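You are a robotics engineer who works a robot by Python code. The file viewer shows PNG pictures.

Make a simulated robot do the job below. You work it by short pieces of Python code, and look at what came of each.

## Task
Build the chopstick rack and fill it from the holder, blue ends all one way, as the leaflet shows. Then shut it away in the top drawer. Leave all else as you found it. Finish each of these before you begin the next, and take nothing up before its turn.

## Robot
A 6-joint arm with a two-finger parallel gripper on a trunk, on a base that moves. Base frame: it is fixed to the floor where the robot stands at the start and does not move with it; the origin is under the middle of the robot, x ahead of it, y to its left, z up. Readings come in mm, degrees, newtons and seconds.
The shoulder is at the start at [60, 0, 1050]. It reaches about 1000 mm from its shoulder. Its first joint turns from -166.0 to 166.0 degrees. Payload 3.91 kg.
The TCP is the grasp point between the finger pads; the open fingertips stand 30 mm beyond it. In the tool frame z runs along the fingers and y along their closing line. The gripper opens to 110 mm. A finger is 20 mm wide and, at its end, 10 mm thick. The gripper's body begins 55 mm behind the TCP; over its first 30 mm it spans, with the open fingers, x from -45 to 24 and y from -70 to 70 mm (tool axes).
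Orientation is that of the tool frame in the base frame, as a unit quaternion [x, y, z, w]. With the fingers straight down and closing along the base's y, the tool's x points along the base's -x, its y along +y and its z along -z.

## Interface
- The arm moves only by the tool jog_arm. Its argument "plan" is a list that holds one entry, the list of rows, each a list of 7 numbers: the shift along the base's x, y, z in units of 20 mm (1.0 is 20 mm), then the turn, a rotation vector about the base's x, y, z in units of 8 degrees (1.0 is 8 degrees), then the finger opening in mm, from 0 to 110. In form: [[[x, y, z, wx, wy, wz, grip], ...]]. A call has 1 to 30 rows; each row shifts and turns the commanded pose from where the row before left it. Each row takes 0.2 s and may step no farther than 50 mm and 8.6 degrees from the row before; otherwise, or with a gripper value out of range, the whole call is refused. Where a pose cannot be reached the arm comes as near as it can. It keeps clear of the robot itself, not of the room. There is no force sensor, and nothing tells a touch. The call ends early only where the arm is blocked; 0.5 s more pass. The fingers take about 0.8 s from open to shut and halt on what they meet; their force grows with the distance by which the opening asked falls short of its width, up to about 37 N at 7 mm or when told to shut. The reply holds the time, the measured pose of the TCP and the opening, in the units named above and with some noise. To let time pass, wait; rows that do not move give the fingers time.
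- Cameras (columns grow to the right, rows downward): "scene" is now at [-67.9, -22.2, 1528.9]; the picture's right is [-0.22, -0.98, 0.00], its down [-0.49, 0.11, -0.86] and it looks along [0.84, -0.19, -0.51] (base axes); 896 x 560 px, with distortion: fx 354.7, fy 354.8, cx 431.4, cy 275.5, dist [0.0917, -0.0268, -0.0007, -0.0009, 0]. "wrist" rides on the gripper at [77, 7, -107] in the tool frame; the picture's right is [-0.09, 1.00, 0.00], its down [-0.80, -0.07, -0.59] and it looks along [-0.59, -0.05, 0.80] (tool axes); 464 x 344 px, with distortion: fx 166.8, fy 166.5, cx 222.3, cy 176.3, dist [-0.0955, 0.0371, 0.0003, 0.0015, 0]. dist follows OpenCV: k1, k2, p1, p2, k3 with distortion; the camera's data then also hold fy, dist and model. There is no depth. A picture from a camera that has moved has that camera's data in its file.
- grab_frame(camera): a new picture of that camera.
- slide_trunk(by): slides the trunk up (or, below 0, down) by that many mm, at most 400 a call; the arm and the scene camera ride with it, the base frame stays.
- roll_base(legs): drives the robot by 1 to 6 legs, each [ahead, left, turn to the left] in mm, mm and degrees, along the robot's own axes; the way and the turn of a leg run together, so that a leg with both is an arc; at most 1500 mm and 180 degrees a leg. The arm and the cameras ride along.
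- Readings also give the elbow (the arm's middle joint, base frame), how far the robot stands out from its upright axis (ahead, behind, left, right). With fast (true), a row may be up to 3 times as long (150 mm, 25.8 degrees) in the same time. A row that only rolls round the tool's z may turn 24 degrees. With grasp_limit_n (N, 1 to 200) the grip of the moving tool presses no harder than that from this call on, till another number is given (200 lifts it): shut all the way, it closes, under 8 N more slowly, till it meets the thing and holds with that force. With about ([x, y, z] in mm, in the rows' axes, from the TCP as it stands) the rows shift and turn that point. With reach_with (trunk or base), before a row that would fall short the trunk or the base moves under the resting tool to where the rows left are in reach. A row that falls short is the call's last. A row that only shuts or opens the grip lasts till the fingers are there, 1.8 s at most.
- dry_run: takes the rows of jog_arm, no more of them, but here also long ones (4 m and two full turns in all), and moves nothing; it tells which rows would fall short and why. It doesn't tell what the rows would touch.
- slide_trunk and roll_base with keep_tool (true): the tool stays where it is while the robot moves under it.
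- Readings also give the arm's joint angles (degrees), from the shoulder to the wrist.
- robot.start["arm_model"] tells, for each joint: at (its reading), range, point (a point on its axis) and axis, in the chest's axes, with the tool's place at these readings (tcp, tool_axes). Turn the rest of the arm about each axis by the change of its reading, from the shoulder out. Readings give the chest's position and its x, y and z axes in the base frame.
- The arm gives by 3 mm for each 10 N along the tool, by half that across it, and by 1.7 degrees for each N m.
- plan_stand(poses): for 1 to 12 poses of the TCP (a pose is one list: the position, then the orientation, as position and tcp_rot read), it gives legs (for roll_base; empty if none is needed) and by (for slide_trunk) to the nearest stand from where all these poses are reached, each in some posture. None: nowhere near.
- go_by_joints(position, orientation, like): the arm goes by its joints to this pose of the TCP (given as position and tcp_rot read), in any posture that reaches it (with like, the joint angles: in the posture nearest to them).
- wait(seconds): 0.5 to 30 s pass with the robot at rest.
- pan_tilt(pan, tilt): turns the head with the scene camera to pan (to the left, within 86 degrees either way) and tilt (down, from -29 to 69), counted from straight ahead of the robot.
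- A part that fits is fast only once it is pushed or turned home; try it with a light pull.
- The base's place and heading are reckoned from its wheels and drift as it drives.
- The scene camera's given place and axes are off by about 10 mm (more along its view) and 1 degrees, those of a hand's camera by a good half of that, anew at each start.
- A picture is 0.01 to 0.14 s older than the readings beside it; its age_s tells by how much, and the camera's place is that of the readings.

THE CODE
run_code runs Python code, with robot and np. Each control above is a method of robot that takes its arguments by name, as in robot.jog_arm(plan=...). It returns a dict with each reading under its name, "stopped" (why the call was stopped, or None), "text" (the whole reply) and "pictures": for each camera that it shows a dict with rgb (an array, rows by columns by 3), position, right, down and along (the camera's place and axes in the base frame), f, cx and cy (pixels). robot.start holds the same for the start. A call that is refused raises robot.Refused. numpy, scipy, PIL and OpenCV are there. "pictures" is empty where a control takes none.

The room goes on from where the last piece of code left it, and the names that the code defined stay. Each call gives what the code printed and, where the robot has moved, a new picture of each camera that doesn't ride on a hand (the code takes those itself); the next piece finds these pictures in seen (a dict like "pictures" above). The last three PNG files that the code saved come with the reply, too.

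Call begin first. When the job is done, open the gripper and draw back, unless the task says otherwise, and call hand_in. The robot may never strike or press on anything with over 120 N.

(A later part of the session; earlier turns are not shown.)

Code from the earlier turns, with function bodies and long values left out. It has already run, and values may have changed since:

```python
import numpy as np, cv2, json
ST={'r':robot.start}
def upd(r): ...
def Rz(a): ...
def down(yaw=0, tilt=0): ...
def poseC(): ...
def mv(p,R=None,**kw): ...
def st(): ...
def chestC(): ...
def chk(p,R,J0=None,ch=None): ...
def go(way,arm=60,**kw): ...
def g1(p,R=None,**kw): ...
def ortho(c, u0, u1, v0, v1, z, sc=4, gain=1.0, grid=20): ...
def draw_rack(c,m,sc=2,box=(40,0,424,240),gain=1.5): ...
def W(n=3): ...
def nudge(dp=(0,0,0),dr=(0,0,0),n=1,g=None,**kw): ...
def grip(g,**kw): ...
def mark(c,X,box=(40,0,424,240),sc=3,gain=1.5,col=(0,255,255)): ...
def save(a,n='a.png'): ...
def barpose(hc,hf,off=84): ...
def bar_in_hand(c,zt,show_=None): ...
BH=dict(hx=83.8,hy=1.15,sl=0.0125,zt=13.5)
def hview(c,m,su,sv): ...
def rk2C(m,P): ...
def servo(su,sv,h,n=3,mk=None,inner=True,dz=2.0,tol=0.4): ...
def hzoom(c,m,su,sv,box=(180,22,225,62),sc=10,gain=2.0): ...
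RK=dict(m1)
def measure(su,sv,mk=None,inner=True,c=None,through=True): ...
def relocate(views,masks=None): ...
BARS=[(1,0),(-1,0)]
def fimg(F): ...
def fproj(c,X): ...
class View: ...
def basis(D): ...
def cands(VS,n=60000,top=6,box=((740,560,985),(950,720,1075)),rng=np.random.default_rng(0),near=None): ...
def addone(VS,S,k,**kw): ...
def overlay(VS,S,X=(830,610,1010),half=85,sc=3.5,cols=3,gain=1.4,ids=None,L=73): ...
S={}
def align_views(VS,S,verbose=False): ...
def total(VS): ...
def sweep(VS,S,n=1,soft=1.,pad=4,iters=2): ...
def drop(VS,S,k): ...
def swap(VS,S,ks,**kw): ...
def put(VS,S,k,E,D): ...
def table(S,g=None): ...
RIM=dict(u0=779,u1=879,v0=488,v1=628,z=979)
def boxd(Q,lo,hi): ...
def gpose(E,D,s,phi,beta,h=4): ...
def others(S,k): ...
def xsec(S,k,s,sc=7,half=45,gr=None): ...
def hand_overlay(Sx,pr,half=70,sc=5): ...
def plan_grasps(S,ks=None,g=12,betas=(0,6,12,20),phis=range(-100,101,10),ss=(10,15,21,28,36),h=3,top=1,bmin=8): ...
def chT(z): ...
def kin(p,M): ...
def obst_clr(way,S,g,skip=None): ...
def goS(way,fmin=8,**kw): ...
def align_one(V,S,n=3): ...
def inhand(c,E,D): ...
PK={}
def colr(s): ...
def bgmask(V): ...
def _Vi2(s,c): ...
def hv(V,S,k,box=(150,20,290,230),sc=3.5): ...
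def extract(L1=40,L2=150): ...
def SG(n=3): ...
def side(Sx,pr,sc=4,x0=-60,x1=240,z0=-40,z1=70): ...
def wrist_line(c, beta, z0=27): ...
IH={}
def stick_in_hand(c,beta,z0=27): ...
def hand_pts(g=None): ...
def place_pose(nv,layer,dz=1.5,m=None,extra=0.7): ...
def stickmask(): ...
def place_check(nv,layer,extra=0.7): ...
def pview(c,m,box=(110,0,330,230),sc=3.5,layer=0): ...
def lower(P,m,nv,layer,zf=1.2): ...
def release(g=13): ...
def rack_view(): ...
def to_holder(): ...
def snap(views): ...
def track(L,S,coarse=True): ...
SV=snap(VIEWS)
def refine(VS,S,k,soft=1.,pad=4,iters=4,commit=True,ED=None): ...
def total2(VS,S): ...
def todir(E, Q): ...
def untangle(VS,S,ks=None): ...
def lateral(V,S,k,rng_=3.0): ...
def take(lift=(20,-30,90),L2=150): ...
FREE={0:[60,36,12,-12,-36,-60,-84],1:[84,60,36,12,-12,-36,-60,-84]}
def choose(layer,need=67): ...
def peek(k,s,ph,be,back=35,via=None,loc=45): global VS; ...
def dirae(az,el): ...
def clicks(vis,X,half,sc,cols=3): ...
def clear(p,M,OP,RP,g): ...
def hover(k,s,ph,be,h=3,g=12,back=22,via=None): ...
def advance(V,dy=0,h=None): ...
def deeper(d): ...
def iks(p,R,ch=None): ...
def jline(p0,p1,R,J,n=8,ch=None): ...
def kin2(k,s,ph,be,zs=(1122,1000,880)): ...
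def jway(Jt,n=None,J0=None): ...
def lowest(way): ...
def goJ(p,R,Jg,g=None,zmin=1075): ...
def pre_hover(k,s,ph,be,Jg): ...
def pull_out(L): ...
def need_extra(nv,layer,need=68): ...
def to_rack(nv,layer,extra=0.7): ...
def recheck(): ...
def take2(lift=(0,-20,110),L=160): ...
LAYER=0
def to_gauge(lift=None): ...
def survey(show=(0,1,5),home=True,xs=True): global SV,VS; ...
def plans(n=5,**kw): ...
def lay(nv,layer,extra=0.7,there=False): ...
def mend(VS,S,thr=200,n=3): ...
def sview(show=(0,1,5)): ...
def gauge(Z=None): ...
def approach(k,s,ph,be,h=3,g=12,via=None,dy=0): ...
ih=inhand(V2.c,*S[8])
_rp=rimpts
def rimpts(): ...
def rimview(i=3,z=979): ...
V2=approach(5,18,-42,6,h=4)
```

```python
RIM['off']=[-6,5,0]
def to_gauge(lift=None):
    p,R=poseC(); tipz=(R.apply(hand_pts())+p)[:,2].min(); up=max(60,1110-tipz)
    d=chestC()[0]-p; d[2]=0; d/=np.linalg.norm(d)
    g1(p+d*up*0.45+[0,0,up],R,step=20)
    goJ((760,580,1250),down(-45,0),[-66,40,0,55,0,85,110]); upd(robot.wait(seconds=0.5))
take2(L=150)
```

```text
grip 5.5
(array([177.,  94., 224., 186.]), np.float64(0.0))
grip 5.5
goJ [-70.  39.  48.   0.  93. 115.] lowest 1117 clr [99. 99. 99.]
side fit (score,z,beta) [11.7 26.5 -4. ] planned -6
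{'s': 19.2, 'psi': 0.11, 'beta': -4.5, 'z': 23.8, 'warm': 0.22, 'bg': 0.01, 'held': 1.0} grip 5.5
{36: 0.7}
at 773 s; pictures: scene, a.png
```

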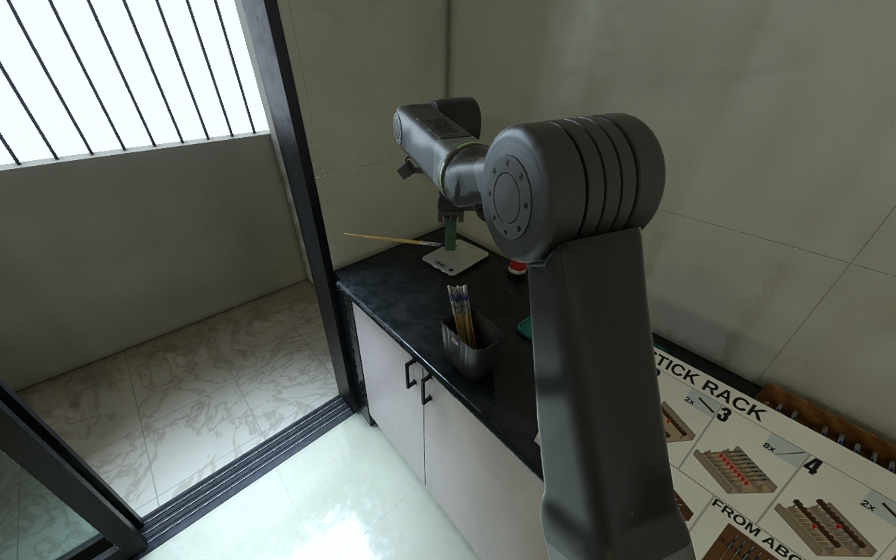

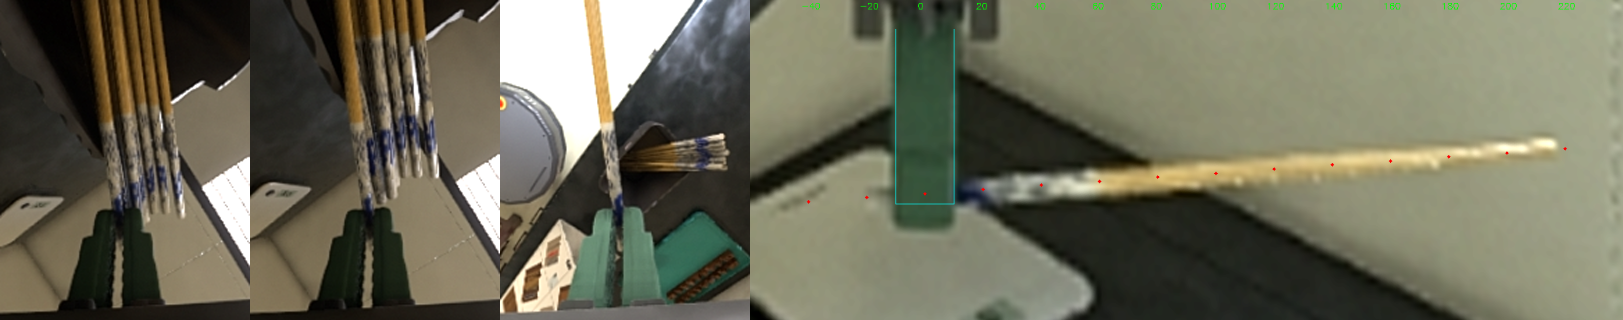

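```python
c=lay(36,0)
g1((1150,-66,985),down(0,0)); cA=W(4); g1((1190,-66,990),down(0,15)); cB=W(4)
save(np.vstack([mark(cA,[],box=(70,20,400,215),sc=3.6,gain=1.6),mark(cB,[],box=(70,60,400,215),sc=3.6,gain=1.6)]))
```

```text
room 95
rack [1135.2  -66.9   -0.3  856.2   -0.     0. ] end u 120.6 dv far/near [-0.  -0.1] z far/near [25.1 23.2]
rack [1134.   -66.3   -0.3  856.9   -0.     0. ] end u 119.0 dv far/near [0.4 0.4] z far/near [2.9 1.3]
at 788 s; pictures: scene, b.png, a.png
```

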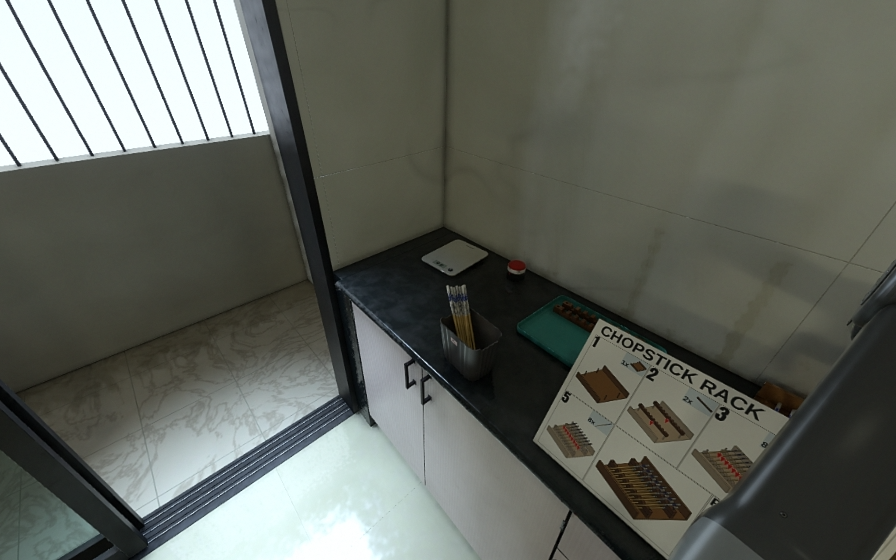

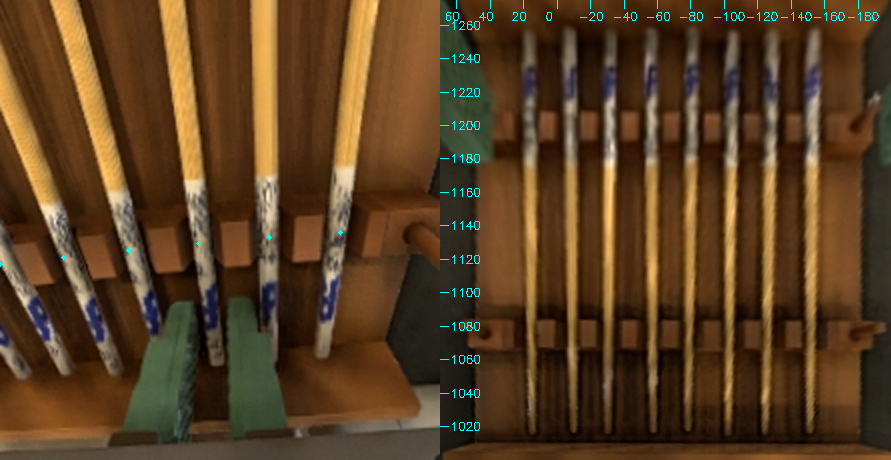

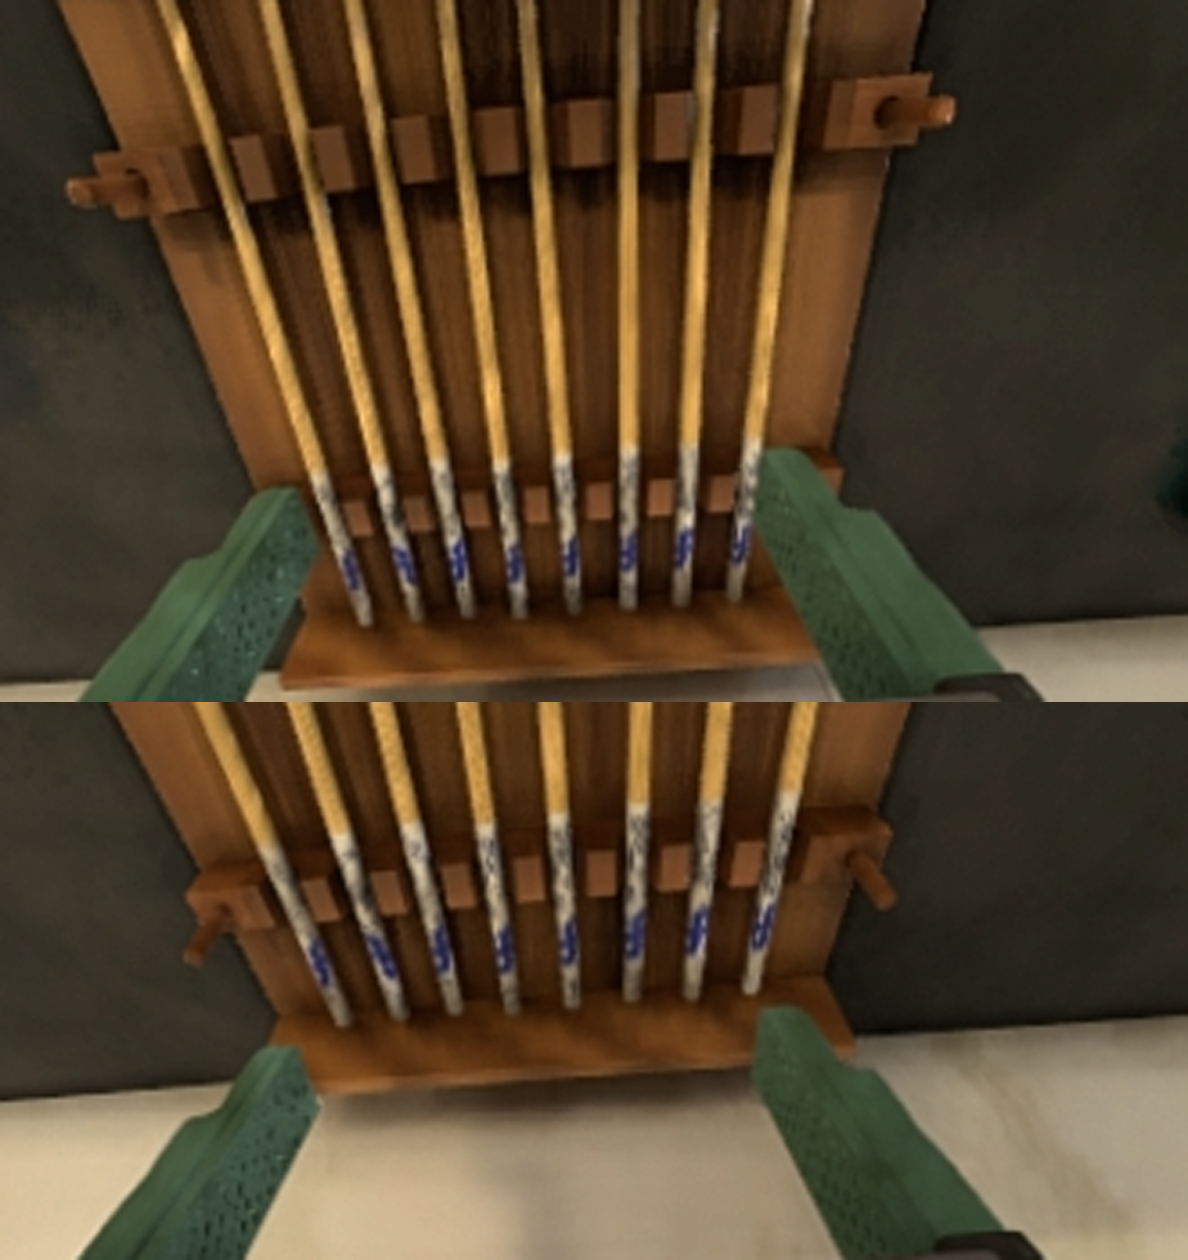

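```python
import inspect
print(st())
print(BH, BARS, FREE, LAYER, RK)
```

```text
t 787.8 C [1190.1  -67.5  989.7] z [ 0.25  -0.006 -0.968] y [ 0.003  1.    -0.005] grip 109.8 J [3.1, 59.3, 0.0, 55.0, 0.7, 51.1, -4.0] elb [ 832.   18. 1386.]
None
{'hx': np.float64(83.6589072776245), 'hy': np.float64(0.403709266974042), 'sl': np.float64(0.0018373329508590568), 'zt': np.float64(13.575009009224232), 'y0': 0.25} [(1, 0), (-1, 0)] {0: [], 1: [84, 60, 36, 12, -12, -36, -60, -84]} 0 {'u': 1134.4685302542525, 'v': -66.92491869767466, 'yaw': -0.3909563369327477, 'z': 856.5, 'a': np.float64(134.97772464685795), 'b': np.float64(122.024337486599), 'ft': 0.6, 'wt': np.float64(7.536142255079073), 'wh': 44.6, 'pu': np.float64(59.793253915763174), 'pv': np.float64(107.84130460941002), 'pr': np.float64(2.8017746735273588), 'ph': 49.0, 'rx': 0, 'ry': 0}
at 788 s; pictures: none, as the robot has not moved
```

```python
c=SG(); save(c['rgb'],'a.png'); c2=W(); save(np.kron(c2['rgb'],np.ones((2,2,1))).astype(np.uint8),'b.png')
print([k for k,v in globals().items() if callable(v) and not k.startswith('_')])
```

```text
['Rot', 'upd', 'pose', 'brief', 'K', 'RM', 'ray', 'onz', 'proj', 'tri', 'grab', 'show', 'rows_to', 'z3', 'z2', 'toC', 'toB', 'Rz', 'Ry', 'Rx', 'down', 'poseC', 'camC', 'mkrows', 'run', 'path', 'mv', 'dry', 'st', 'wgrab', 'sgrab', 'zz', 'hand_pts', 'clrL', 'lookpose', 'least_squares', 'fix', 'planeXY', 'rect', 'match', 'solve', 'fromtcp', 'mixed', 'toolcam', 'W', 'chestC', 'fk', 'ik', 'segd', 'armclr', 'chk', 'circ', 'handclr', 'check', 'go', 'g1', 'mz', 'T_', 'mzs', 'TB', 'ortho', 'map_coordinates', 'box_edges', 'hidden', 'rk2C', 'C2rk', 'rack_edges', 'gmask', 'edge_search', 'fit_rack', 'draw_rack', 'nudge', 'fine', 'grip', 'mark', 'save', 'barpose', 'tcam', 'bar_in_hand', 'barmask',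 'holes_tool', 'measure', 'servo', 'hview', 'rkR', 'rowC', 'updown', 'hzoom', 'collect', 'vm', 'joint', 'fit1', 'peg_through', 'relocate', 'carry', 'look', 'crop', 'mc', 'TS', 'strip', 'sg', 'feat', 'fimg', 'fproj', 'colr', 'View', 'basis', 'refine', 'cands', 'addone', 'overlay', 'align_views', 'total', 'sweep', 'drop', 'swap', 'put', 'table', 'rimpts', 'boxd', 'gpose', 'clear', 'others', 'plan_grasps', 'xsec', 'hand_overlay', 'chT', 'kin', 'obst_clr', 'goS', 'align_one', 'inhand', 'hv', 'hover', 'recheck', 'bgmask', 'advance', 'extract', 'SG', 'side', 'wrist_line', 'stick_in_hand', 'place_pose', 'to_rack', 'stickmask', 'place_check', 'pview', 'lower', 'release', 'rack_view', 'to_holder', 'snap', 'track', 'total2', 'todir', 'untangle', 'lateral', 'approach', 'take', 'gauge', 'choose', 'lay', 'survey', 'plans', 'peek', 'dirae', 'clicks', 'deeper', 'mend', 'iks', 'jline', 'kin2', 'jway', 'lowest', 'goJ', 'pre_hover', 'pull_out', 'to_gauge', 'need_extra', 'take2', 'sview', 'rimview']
at 788 s; pictures: a.png, b.png
```

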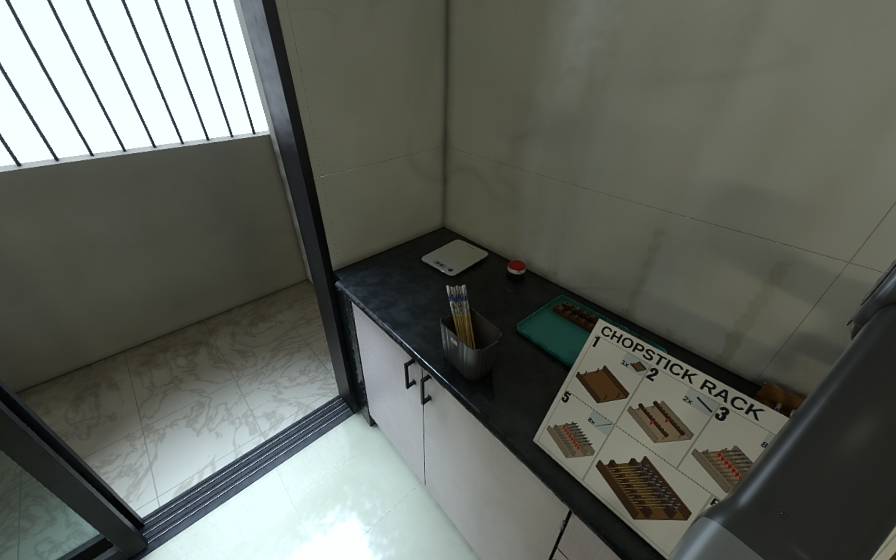

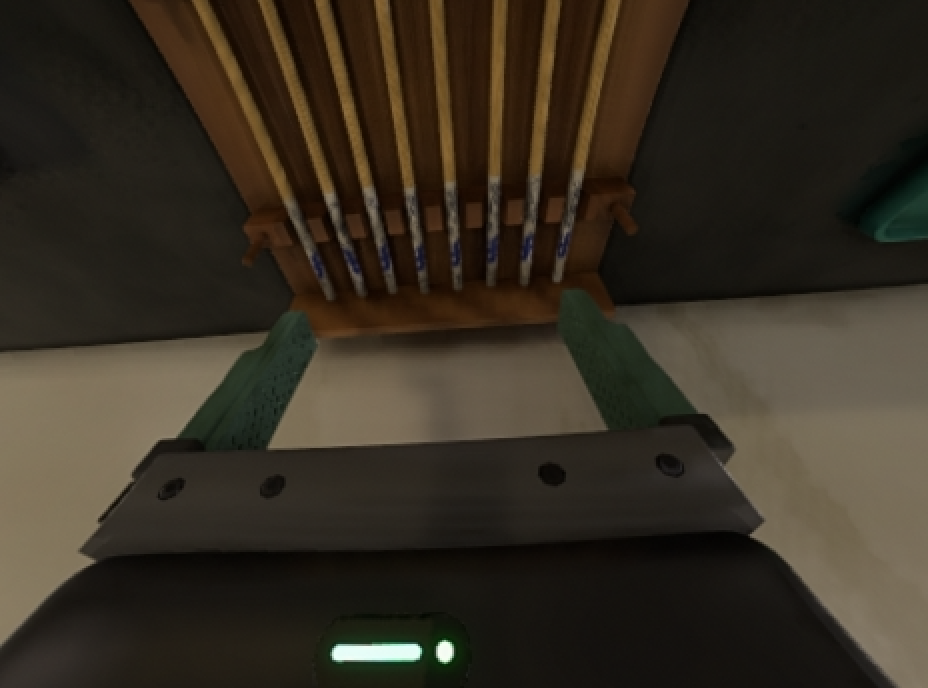

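```python
cp,cR=chestC(); print(cp)
for nm,(hl,hr) in {'b3':((1178.7,522.4),(1174.8,307.3)),'b4':((1212.6,514.9),(1218.9,300.1))}.items():
    gp,gy_=barpose(hl,hr); print(nm,gp,gy_)
    for dv in (0,60,100,140,180,220):
        ch=(cp+[0,dv,0],cR)
        print(dv,chk((*gp,890),down(gy_),[25,70,0,40,0,60,100],ch),chk((*gp,960),down(gy_),[25,70,0,40,0,60,100],ch))
for su in(1,-1):
    for dv in (0,60,100,140,180,220):
        ch=(cp+[0,dv,0],cR)
        print(su,dv,chk((*rk2C(RK,(su*60,24,0))[:2],913),down(-90),[0,70,0,40,0,60,90],ch))
```

```text
[ 432.18873257   43.83548151 1122.1       ]
b3 [1177.18507494  438.84605613] -91.03872179974434
0 ([-35.0, 91.0, 0.0, 2.0, -0.0, 87.0, 126.0], np.float64(1.1), 21) ([-35.0, 86.0, 0.0, 2.0, -0.0, 92.0, 126.0], np.float64(1.5), 47)
60 ([-32.0, 83.0, 0.0, 20.0, -0.0, 77.0, 122.0], np.float64(0.0), 61) ([-32.0, 78.0, 0.0, 19.0, -0.0, 83.0, 122.0], np.float64(0.0), 97)
100 ([-29.0, 80.0, 0.0, 27.0, -0.0, 73.0, 119.0], np.float64(0.0), 86) ([-29.0, 74.0, 0.0, 27.0, -0.0, 79.0, 119.0], np.float64(0.0), 120)
140 ([-26.0, 77.0, 0.0, 33.0, -0.0, 70.0, 117.0], np.float64(0.0), 107) ([-26.0, 72.0, 0.0, 33.0, -0.0, 76.0, 117.0], np.float64(0.0), 140)
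180 ([-23.0, 75.0, 0.0, 37.0, -0.0, 67.0, 114.0], np.float64(0.0), 125) ([-23.0, 70.0, 0.0, 37.0, -0.0, 73.0, 114.0], np.float64(0.0), 157)
220 ([-20.0, 74.0, 0.0, 41.0, -0.0, 65.0, 111.0], np.float64(0.0), 142) ([-20.0, 68.0, 0.0, 41.0, -0.0, 71.0, 111.0], np.float64(0.0), 172)
b4 [1215.04639195  431.48968394] -88.32001880374408
0 ([-34.0, 91.0, 0.0, 2.0, -0.0, 82.0, 121.0], np.float64(21.7), 6) ([-34.0, 86.0, 0.0, 2.0, -0.0, 87.0, 121.0], np.float64(22.1), 41)
60 ([-30.0, 91.0, 0.0, 2.0, -0.0, 86.0, 117.0], np.float64(3.1), 24) ([-30.0, 86.0, 0.0, 2.0, -0.0, 91.0, 117.0], np.float64(3.6), 47)
100 ([-27.0, 87.0, 0.0, 11.0, -0.0, 82.0, 115.0], np.float64(0.0), 47) ([-27.0, 82.0, 0.0, 11.0, -0.0, 87.0, 115.0], np.float64(0.0), 77)
140 ([-25.0, 83.0, 0.0, 19.0, -0.0, 78.0, 112.0], np.float64(0.0), 74) ([-25.0, 78.0, 0.0, 19.0, -0.0, 83.0, 112.0], np.float64(0.0), 105)
180 ([-22.0, 81.0, 0.0, 25.0, -0.0, 75.0, 109.0], np.float64(0.0), 98) ([-22.0, 76.0, 0.0, 24.0, -0.0, 80.0, 109.0], np.float64(0.0), 127)
220 ([-19.0, 79.0, 0.0, 29.0, -0.0, 72.0, 106.0], np.float64(0.0), 118) ([-19.0, 74.0, 0.0, 28.0, -0.0, 78.0, 106.0], np.float64(0.0), 146)
1 0 ([1.0, 72.0, 0.0, 41.0, -0.0, 67.0, 88.0], np.float64(0.0), 113)
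1 60 ([6.0, 73.0, 0.0, 38.0, -0.0, 69.0, 83.0], np.float64(0.0), 108)
1 100 ([9.0, 75.0, 0.0, 35.0, -0.0, 71.0, 80.0], np.float64(0.0), 102)
1 140 ([12.0, 76.0, 0.0, 31.0, -0.0, 73.0, 77.0], np.float64(0.0), 93)
1 180 ([15.0, 79.0, 0.0, 25.0, 0.0, 76.0, 74.0], np.float64(0.0), 80)
1 220 ([18.0, 82.0, 0.0, 18.0, 0.0, 80.0, 71.0], np.float64(0.0), 61)
-1 0 ([1.0, 59.0, 0.0, 71.0, -0.0, 50.0, 88.0], np.float64(0.0), 107)
-1 60 ([7.0, 60.0, 0.0, 69.0, -0.0, 52.0, 82.0], np.float64(0.0), 109)
-1 100 ([11.0, 61.0, 0.0, 66.0, -0.0, 53.0, 78.0], np.float64(0.0), 109)
-1 140 ([14.0, 62.0, 0.0, 63.0, -0.0, 55.0, 75.0], np.float64(0.0), 108)
-1 180 ([18.0, 64.0, 0.0, 59.0, 0.0, 57.0, 71.0], np.float64(0.0), 106)
-1 220 ([21.0, 66.0, 0.0, 55.0, 0.0, 59.0, 68.0], np.float64(0.0), 103)
at 788 s; pictures: none, as the robot has not moved
```

```python
g1((1115,-66,1160),down(0))
r=upd(robot.roll_base(legs=[[0,145,0]])); print(r['stopped'], chestC()[0])
c=rack_view(); g1((1140,-66,1010),down(0)); c2=W(); old=relocate([c,c2]); print(RK)
save(np.hstack([draw_rack(c,RK),draw_rack(c2,RK)]))
```

```text
None [ 435.17518659  188.62750854 1121.4       ]
[1134.34  -67.16   -0.53  856.1     0.01    0.05]
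[1134.13  -66.54   -0.56  856.39   -0.02   -0.02]
{'u': 1134.2364752264943, 'v': -66.85064895541618, 'yaw': -0.5420467999911502, 'z': 856.5, 'a': np.float64(134.97772464685795), 'b': np.float64(122.024337486599), 'ft': 0.6, 'wt': np.float64(7.536142255079073), 'wh': 44.6, 'pu': np.float64(59.793253915763174), 'pv': np.float64(107.84130460941002), 'pr': np.float64(2.8017746735273588), 'ph': 49.0, 'rx': 0, 'ry': 0}
at 794 s; pictures: scene, a.png
```

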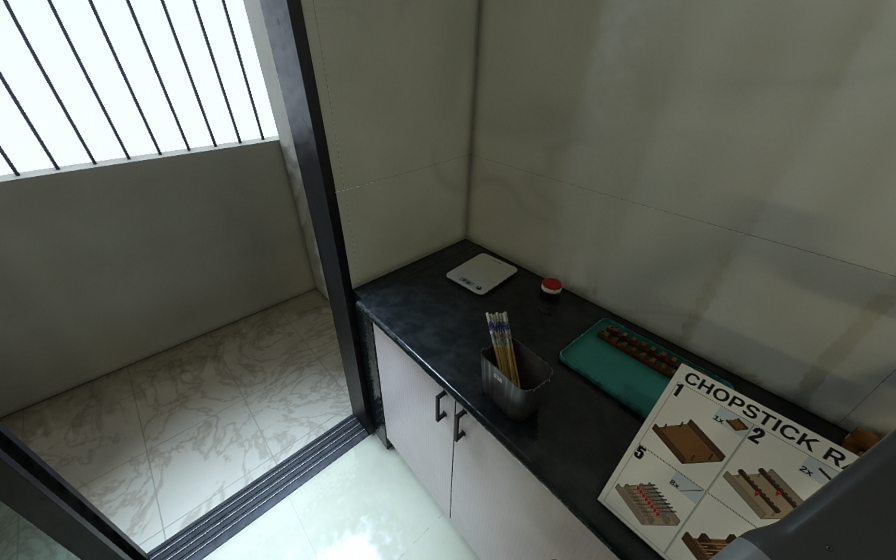

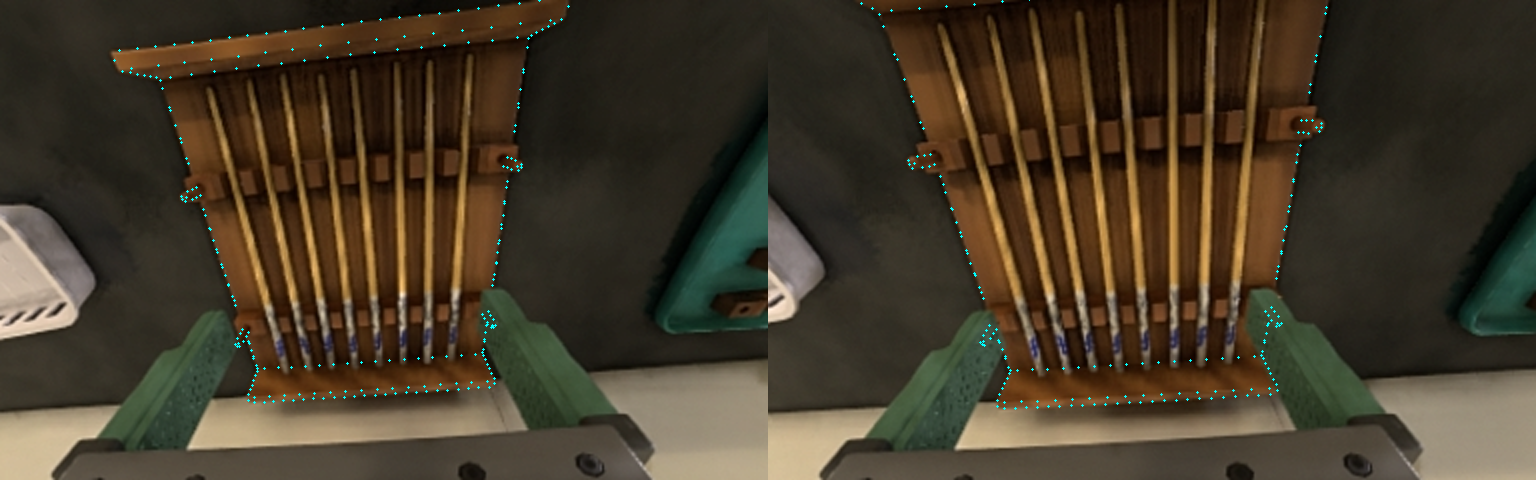

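```python
go([((1140,-66,1060),down(0)),((1150,200,1060),down(-45)),((1180,400,1010),down(-90))],g=60); upd(robot.wait(seconds=0.5))
cT=W(4); st()
o=ortho(cT,1120,1270,270,560,875.8,4,2.0)
save(o,'a.png'); save(mark(cT,[(1178.7,522.4,875.8),(1174.8,307.3,875.8),(1212.6,514.9,875.8),(1218.9,300.1,875.8)]),'b.png')
```

```text
t 798.2 C [1178.6  398.  1008.5] z [-0.001 -0.004 -1.   ] y [ 1.     0.005 -0.001] grip 60.4 J [-23.1, 66.0, 0.0, 36.6, -0.1, 77.4, 112.0] elb [ 837.  328. 1342.]
at 798 s; pictures: scene, a.png, b.png
```

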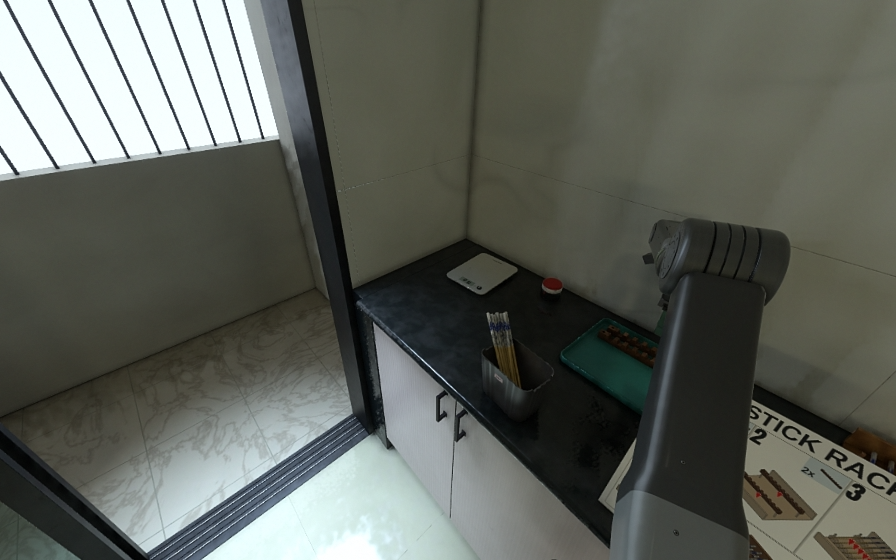

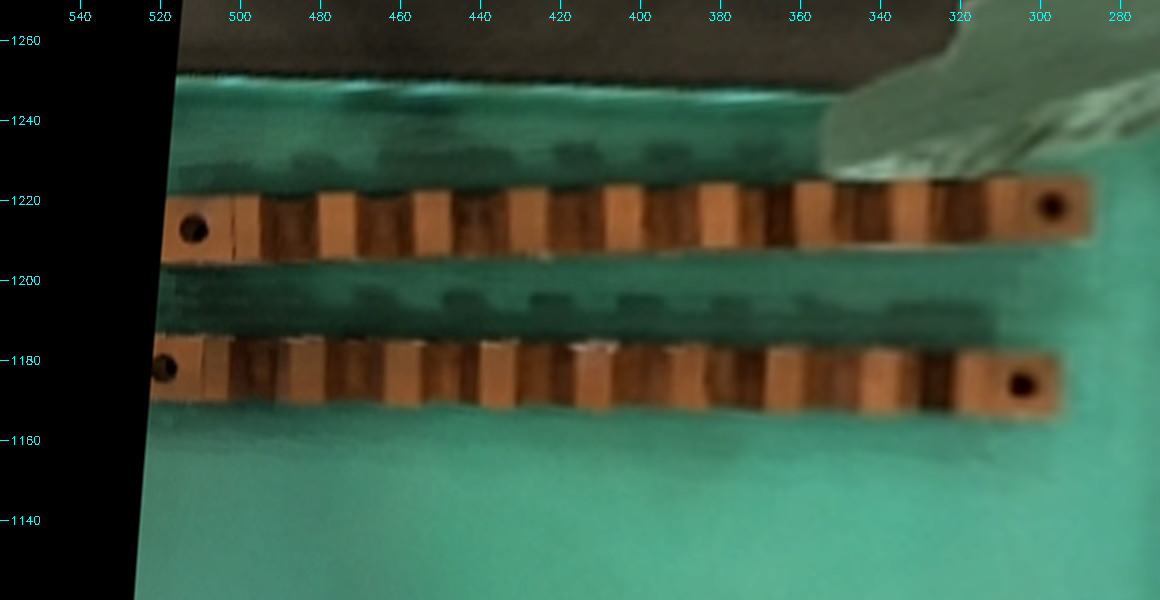

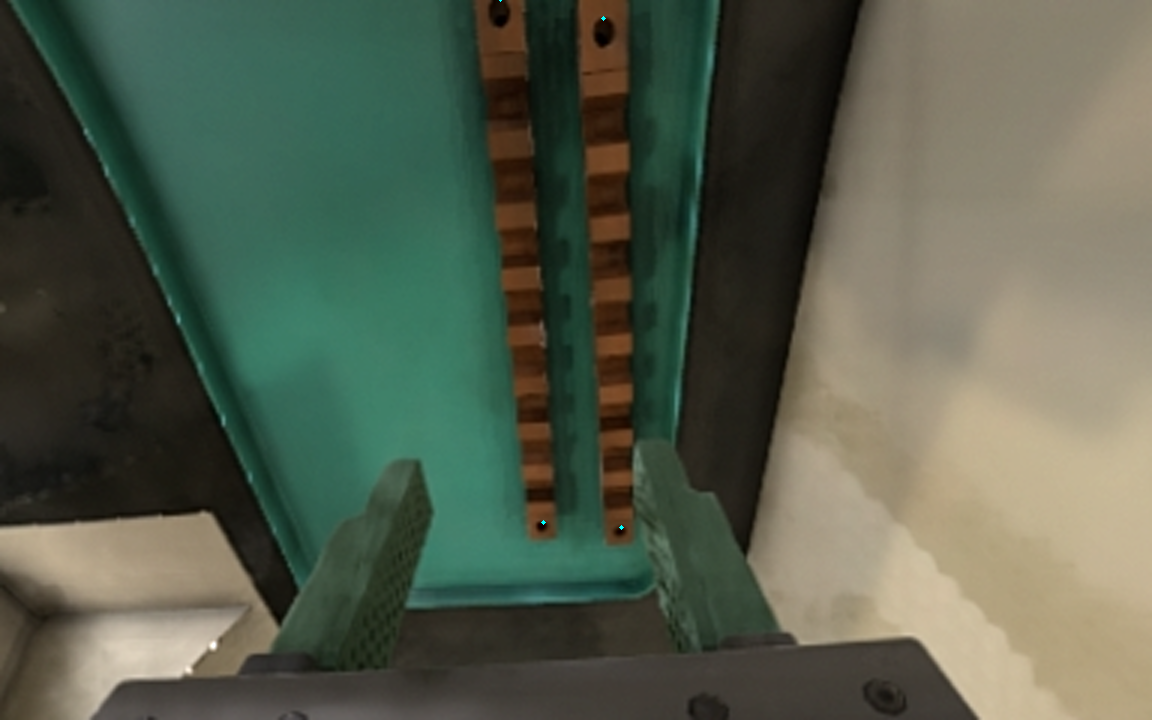

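```python
B3=((1177.9,519.1),(1173.9,304.1)); B4=((1212.6,511.6),(1218.4,296.9))
gp,gy_=barpose(*B3); print(gp,gy_)
g1((*gp,960),down(gy_),g=28); g1((*gp,925),down(gy_)); upd(robot.wait(seconds=0.5)); st()
c=W(4); p,R=c['tcp']
X=[(*B3[0],875.8),(*B3[1],875.8)]+[R.apply((x,y,0))*[1,1,0]+[p[0],p[1],875.8] for x in(-10,10) for y in(-24,-14,14,24)]+[R.apply((84,0,0))*[1,1,0]+[p[0],p[1],875.8]]
save(mark(c,X)); save(ortho(c,1140,1240,380,540,875.8,6,2.0),'b.png')
```

```text
[1176.34643437  435.59584748] -91.06584502756158
t 801.1 C [1177.3  434.2  927.2] z [-0.003 -0.003 -1.   ] y [ 1.    -0.024 -0.002] grip 28.0 J [-25.8, 73.2, 0.0, 35.1, -0.2, 71.7, 116.4] elb [ 852.  355. 1295.]
at 801 s; pictures: scene, a.png, b.png
```

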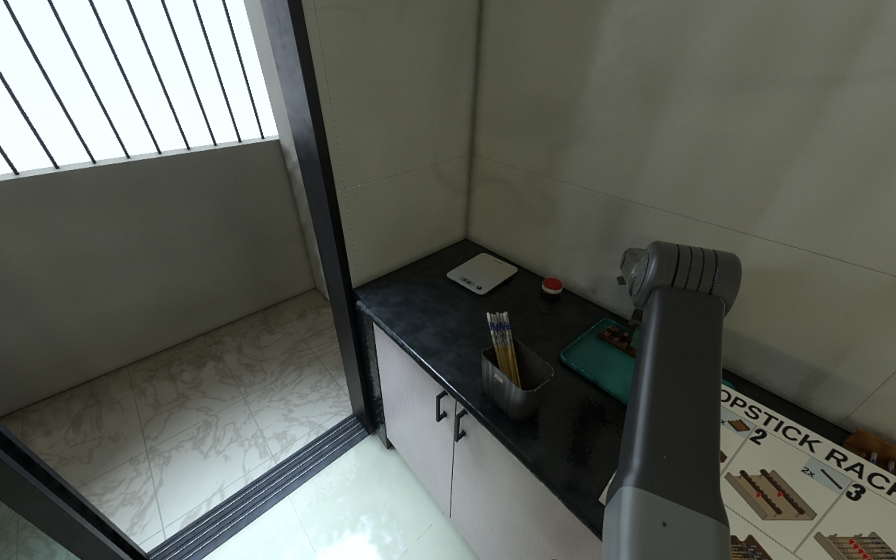

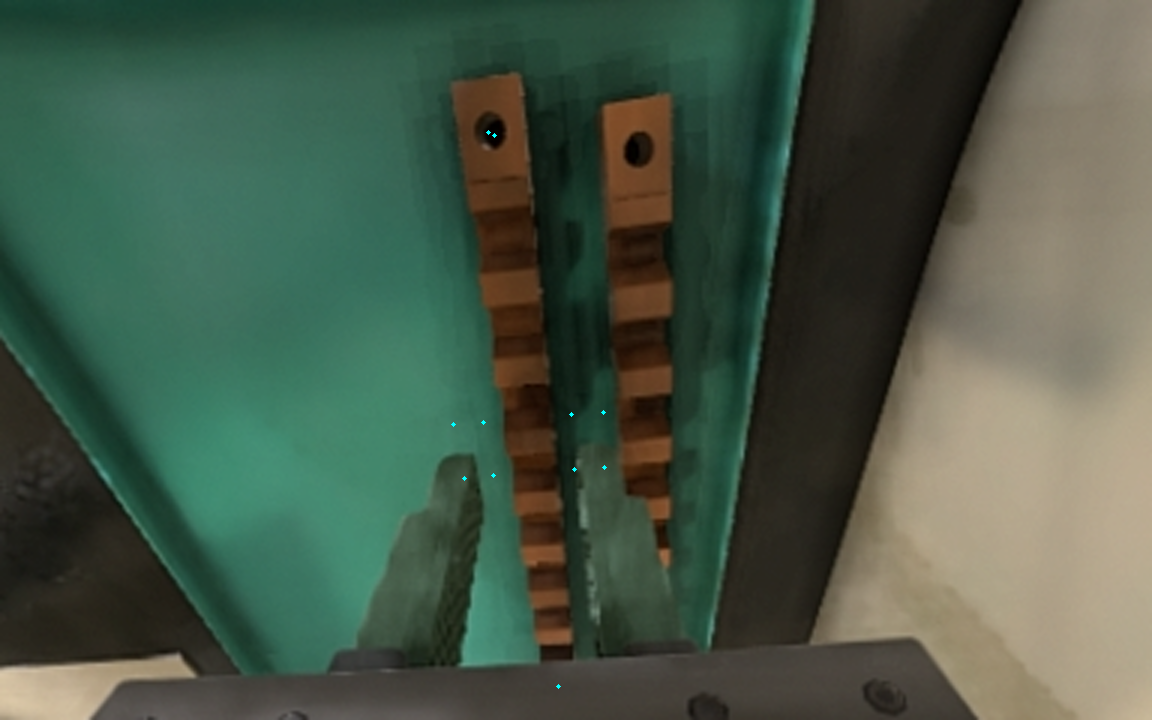

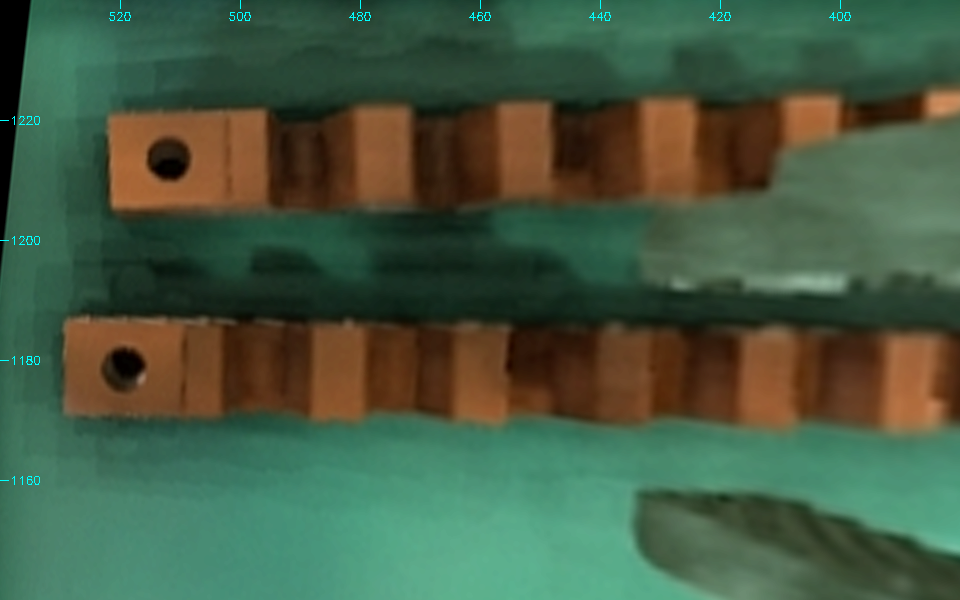

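```python
mv((gp[0]-0.3,gp[1]+0.3,890),down(gy_),step=8); upd(robot.wait(seconds=0.5)); st()
c0=W(3); zt=poseC()[0][2]-875.8; print(zt,bar_in_hand(c0,zt)[0])
w=grip(0,grasp_limit_n=200); print('width',w); BH['zt']=poseC()[0][2]-875.8
p,R=poseC(); mv((p[0],p[1],960),step=12); upd(robot.wait(seconds=0.5)); st()
c=W(4); h,o=bar_in_hand(c,BH['zt']); print(BH['zt'],h,o.round(2))
save(np.hstack([mark(c0,[],sc=2),mark(c,[],sc=2)]))
```

```text
t 803.1 C [1173.4  435.4  888. ] z [ 0.  0. -1.] y [ 1.    -0.015  0.   ] grip 28.0 J [-26.0, 75.9, 0.0, 35.7, 0.0, 68.1, 116.0] elb [ 858.  360. 1274.]
12.199999999999932 [82.80198221  2.12887536  3.66107643]
width 15.1
t 806.7 C [1174.   436.1  959.3] z [ 0.004  0.007 -1.   ] y [ 1.    -0.015  0.003] grip 15.1 J [-26.0, 70.1, 0.0, 36.1, 0.2, 73.2, 116.0] elb [ 845.  353. 1312.]
11.899999999999977 [83.53283063  0.03149382  3.70429576] [[ 90.53   8.46  -7.6    0.43  16.05]
 [ 76.53   8.01  -7.53   0.24  15.53]
 [ 69.53   8.07  -7.75   0.16  15.82]
 [ 47.53   7.99  -7.67   0.16  15.66]
 [ 23.53   8.32  -7.59   0.36  15.91]
 [ -0.47   7.44  -8.34  -0.45  15.79]
 [-24.47   7.03  -7.52  -0.24  14.55]]
at 807 s; pictures: scene, a.png
```

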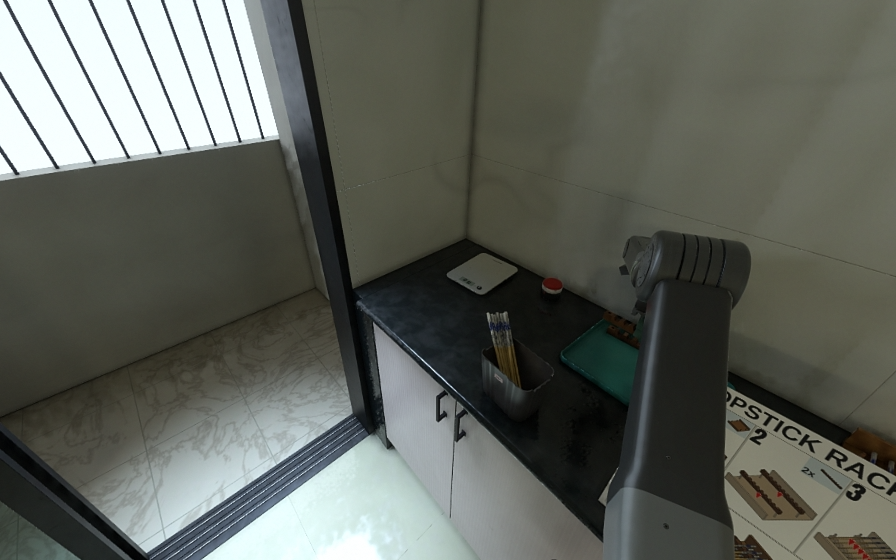

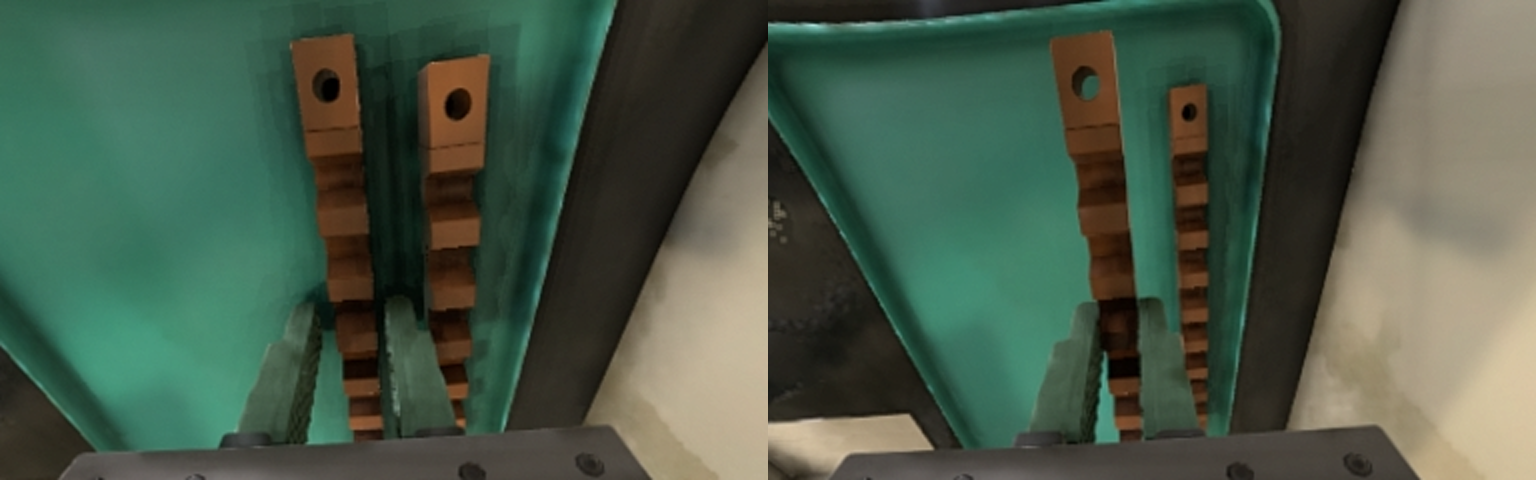

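```python
su=1
t=rk2C(RK,(su*60,24,0))
go([((1176,430,1000),down(-90)),((1185,150,1000),down(-90)),((t[0],t[1],1000),down(-90.5)),((t[0],t[1],970),down(-90.5))]); upd(robot.wait(seconds=0.5)); st()
c,m,e,tl=measure(su,1); save(hview(c,m,su,1))
```

```text
t 811.4 C [1194.9  -42.8  970.1] z [-0.002  0.001 -1.   ] y [ 1.    -0.008 -0.002] grip 15.1 J [12.2, 71.9, 0.0, 30.4, 0.0, 77.6, 77.3] elb [ 876.  100. 1303.]
hole [83.51  0.14  3.7 ] near [ 1.01  1.05 33.37] far [ 1.63  1.05 33.04] tilt [0.09 0.07 0.09] rack [1134.01  -67.56   -0.46  856.63   -0.04   -0.02]
at 811 s; pictures: scene, a.png
```

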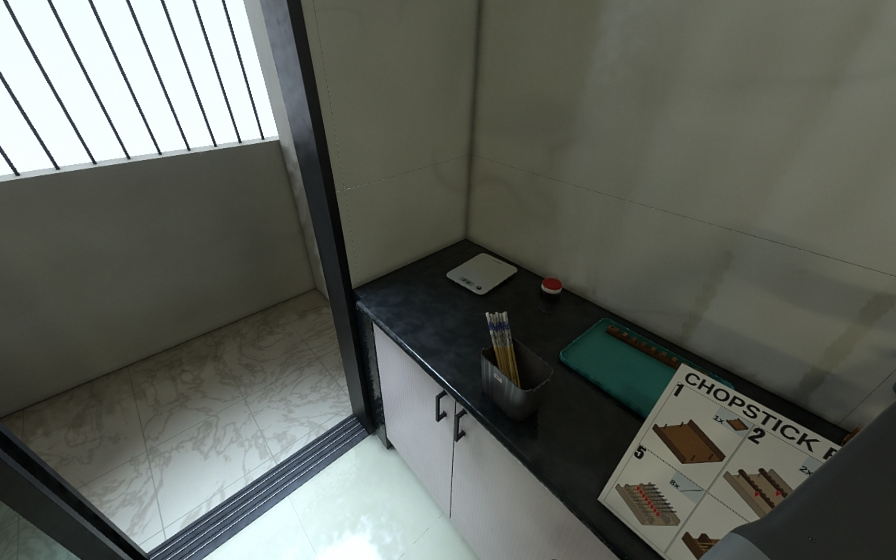

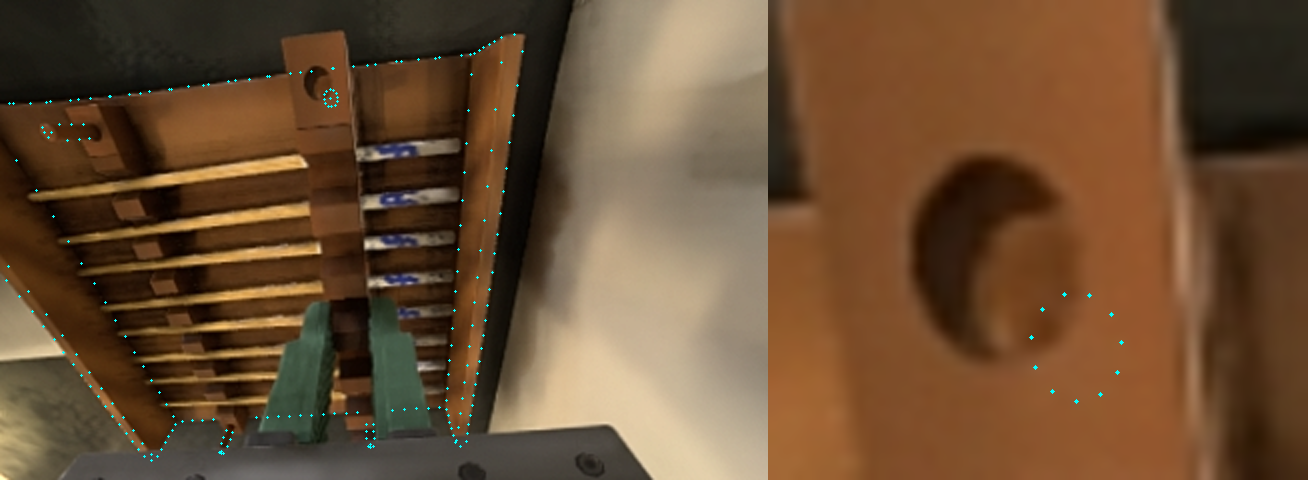

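```python
c,m,e=servo(su,1,14,n=1); c,m,e=servo(su,1,4,n=8,tol=0.55); st(); save(hview(c,m,su,1))
```

```text
hole [83.5   0.14  3.7 ] near [ 1.01  1.04 33.36] far [ 1.64  1.04 33.02] tilt [0.09 0.07 0.09] rack [1134.01  -67.56   -0.46  856.64   -0.04   -0.01] 
hole [83.58  0.14  3.68] near [-0.06 -0.16 14.12] far [-1.3  -0.15 16.49] tilt [-0.63  0.   -0.4 ] rack [1133.87  -66.54   -0.46  856.61   -0.01   -0.  ] 
hole [83.58  0.13  3.68] near [-0.07 -0.15 14.11] far [-1.28 -0.13 16.49] tilt [-0.63  0.   -0.4 ] rack [1133.86  -66.54   -0.46  856.62   -0.     -0.  ] 
hole [83.57  0.15  3.62] near [ 0.92 -0.89  1.81] far [ 1.57 -0.88  3.93] tilt [-0.56  0.1   0.11] rack [1133.98  -67.93   -0.48  856.24   -0.06    0.01] direct [ 1.29 -1.11] model [-0.22 -0.24] sc 120.92
hole [83.57  0.22  3.64] near [-0.27  0.54  3.67] far [-1.62  0.55  5.54] tilt [-0.5   0.06 -0.38] rack [1133.99  -66.8    -0.49  856.     -0.01   -0.  ] direct [-0.19  0.5 ] model [-0.49  0.64] sc 114.51
hole [83.58  0.25  3.64] near [-0.25  0.57  4.36] far [0.25 0.57 5.24] tilt [-0.24  0.15  0.13] rack [1134.78  -67.89   -0.45  855.76   -0.01    0.  ] direct [-0.2  0.5] model [-0.41  0.77] sc 115.04
hole [83.58  0.29  3.61] near [-0.39  0.01  2.31] far [-0.62  0.02  4.05] tilt [-0.46  0.05 -0.03] rack [1135.15  -67.86   -0.44  855.95   -0.02    0.01] direct [-0.3  0. ] model [-0.65  0.03] sc 116.38
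hole [83.58  0.3   3.62] near [-0.28 -0.1   3.68] far [-0.04 -0.09  5.3 ] tilt [-0.43  0.12  0.1 ] rack [1133.55  -67.34   -0.44  856.44   -0.03    0.01] direct [-0.2 -0.1] model [-0.53 -0.1 ] sc 113.62
t 824.6 C [1192.8  -43.2  941.1] z [-0.004 -0.007 -1.   ] y [ 1.    -0.005 -0.004] grip 15.1 J [12.1, 73.7, 0.0, 31.6, -0.6, 74.7, 77.5] elb [ 879.   96. 1290.]
at 825 s; pictures: scene, a.png
```

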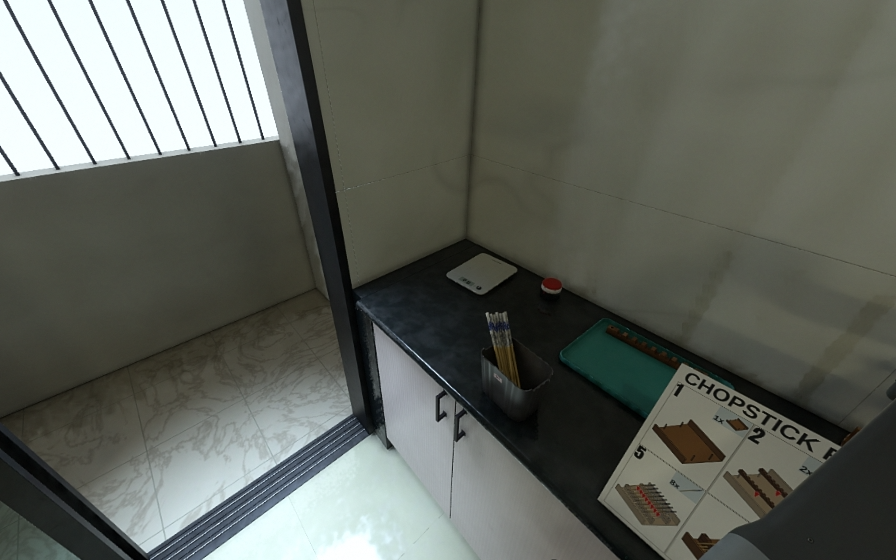

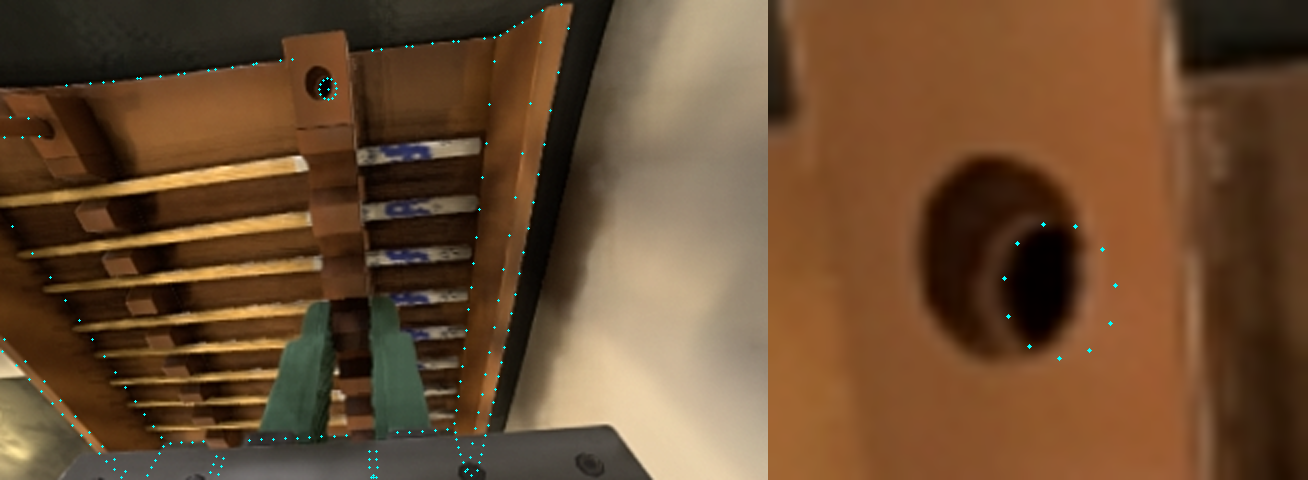

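```python
Z=[]
for i in range(3):
    nudge((0,0,-4),n=3); upd(robot.wait(seconds=0.5)); c,m,e,tl=measure(su,1,through=False); Z.append(hzoom(c,m,su,1,sc=8)); print(poseC()[0].round(1))
    if abs(BH['hx']-83.58)>0.6: print('shift!'); break
save(np.hstack(Z)); save(draw_rack(c,m,3),'b.png')
```

```text
hole [83.6   0.32  3.6 ] near [-0.43 -0.56 -0.39] far [-0.24 -0.55  1.19] tilt [-0.42  0.15  0.1 ] rack [1133.73  -68.22   -0.42  857.15   -0.03    0.  ] 
[1193.1  -44.5  938.9]
hole [83.61  0.37  3.6 ] near [-0.23  0.12 -3.63] far [-0.13  0.13 -1.94] tilt [-0.45  0.16  0.11] rack [1134.47  -67.11   -0.43  856.21   -0.07    0.  ] 
[1194.4  -42.8  933.9]
hole [83.63  0.4   3.57] near [ 0.58  0.12 -7.87] far [ 0.3   0.13 -6.26] tilt [-0.42  0.17  0.03] rack [1134.06  -67.17   -0.45  856.54   -0.01    0.  ] 
[1195.1  -43.   930.4]
at 829 s; pictures: scene, a.png, b.png
```

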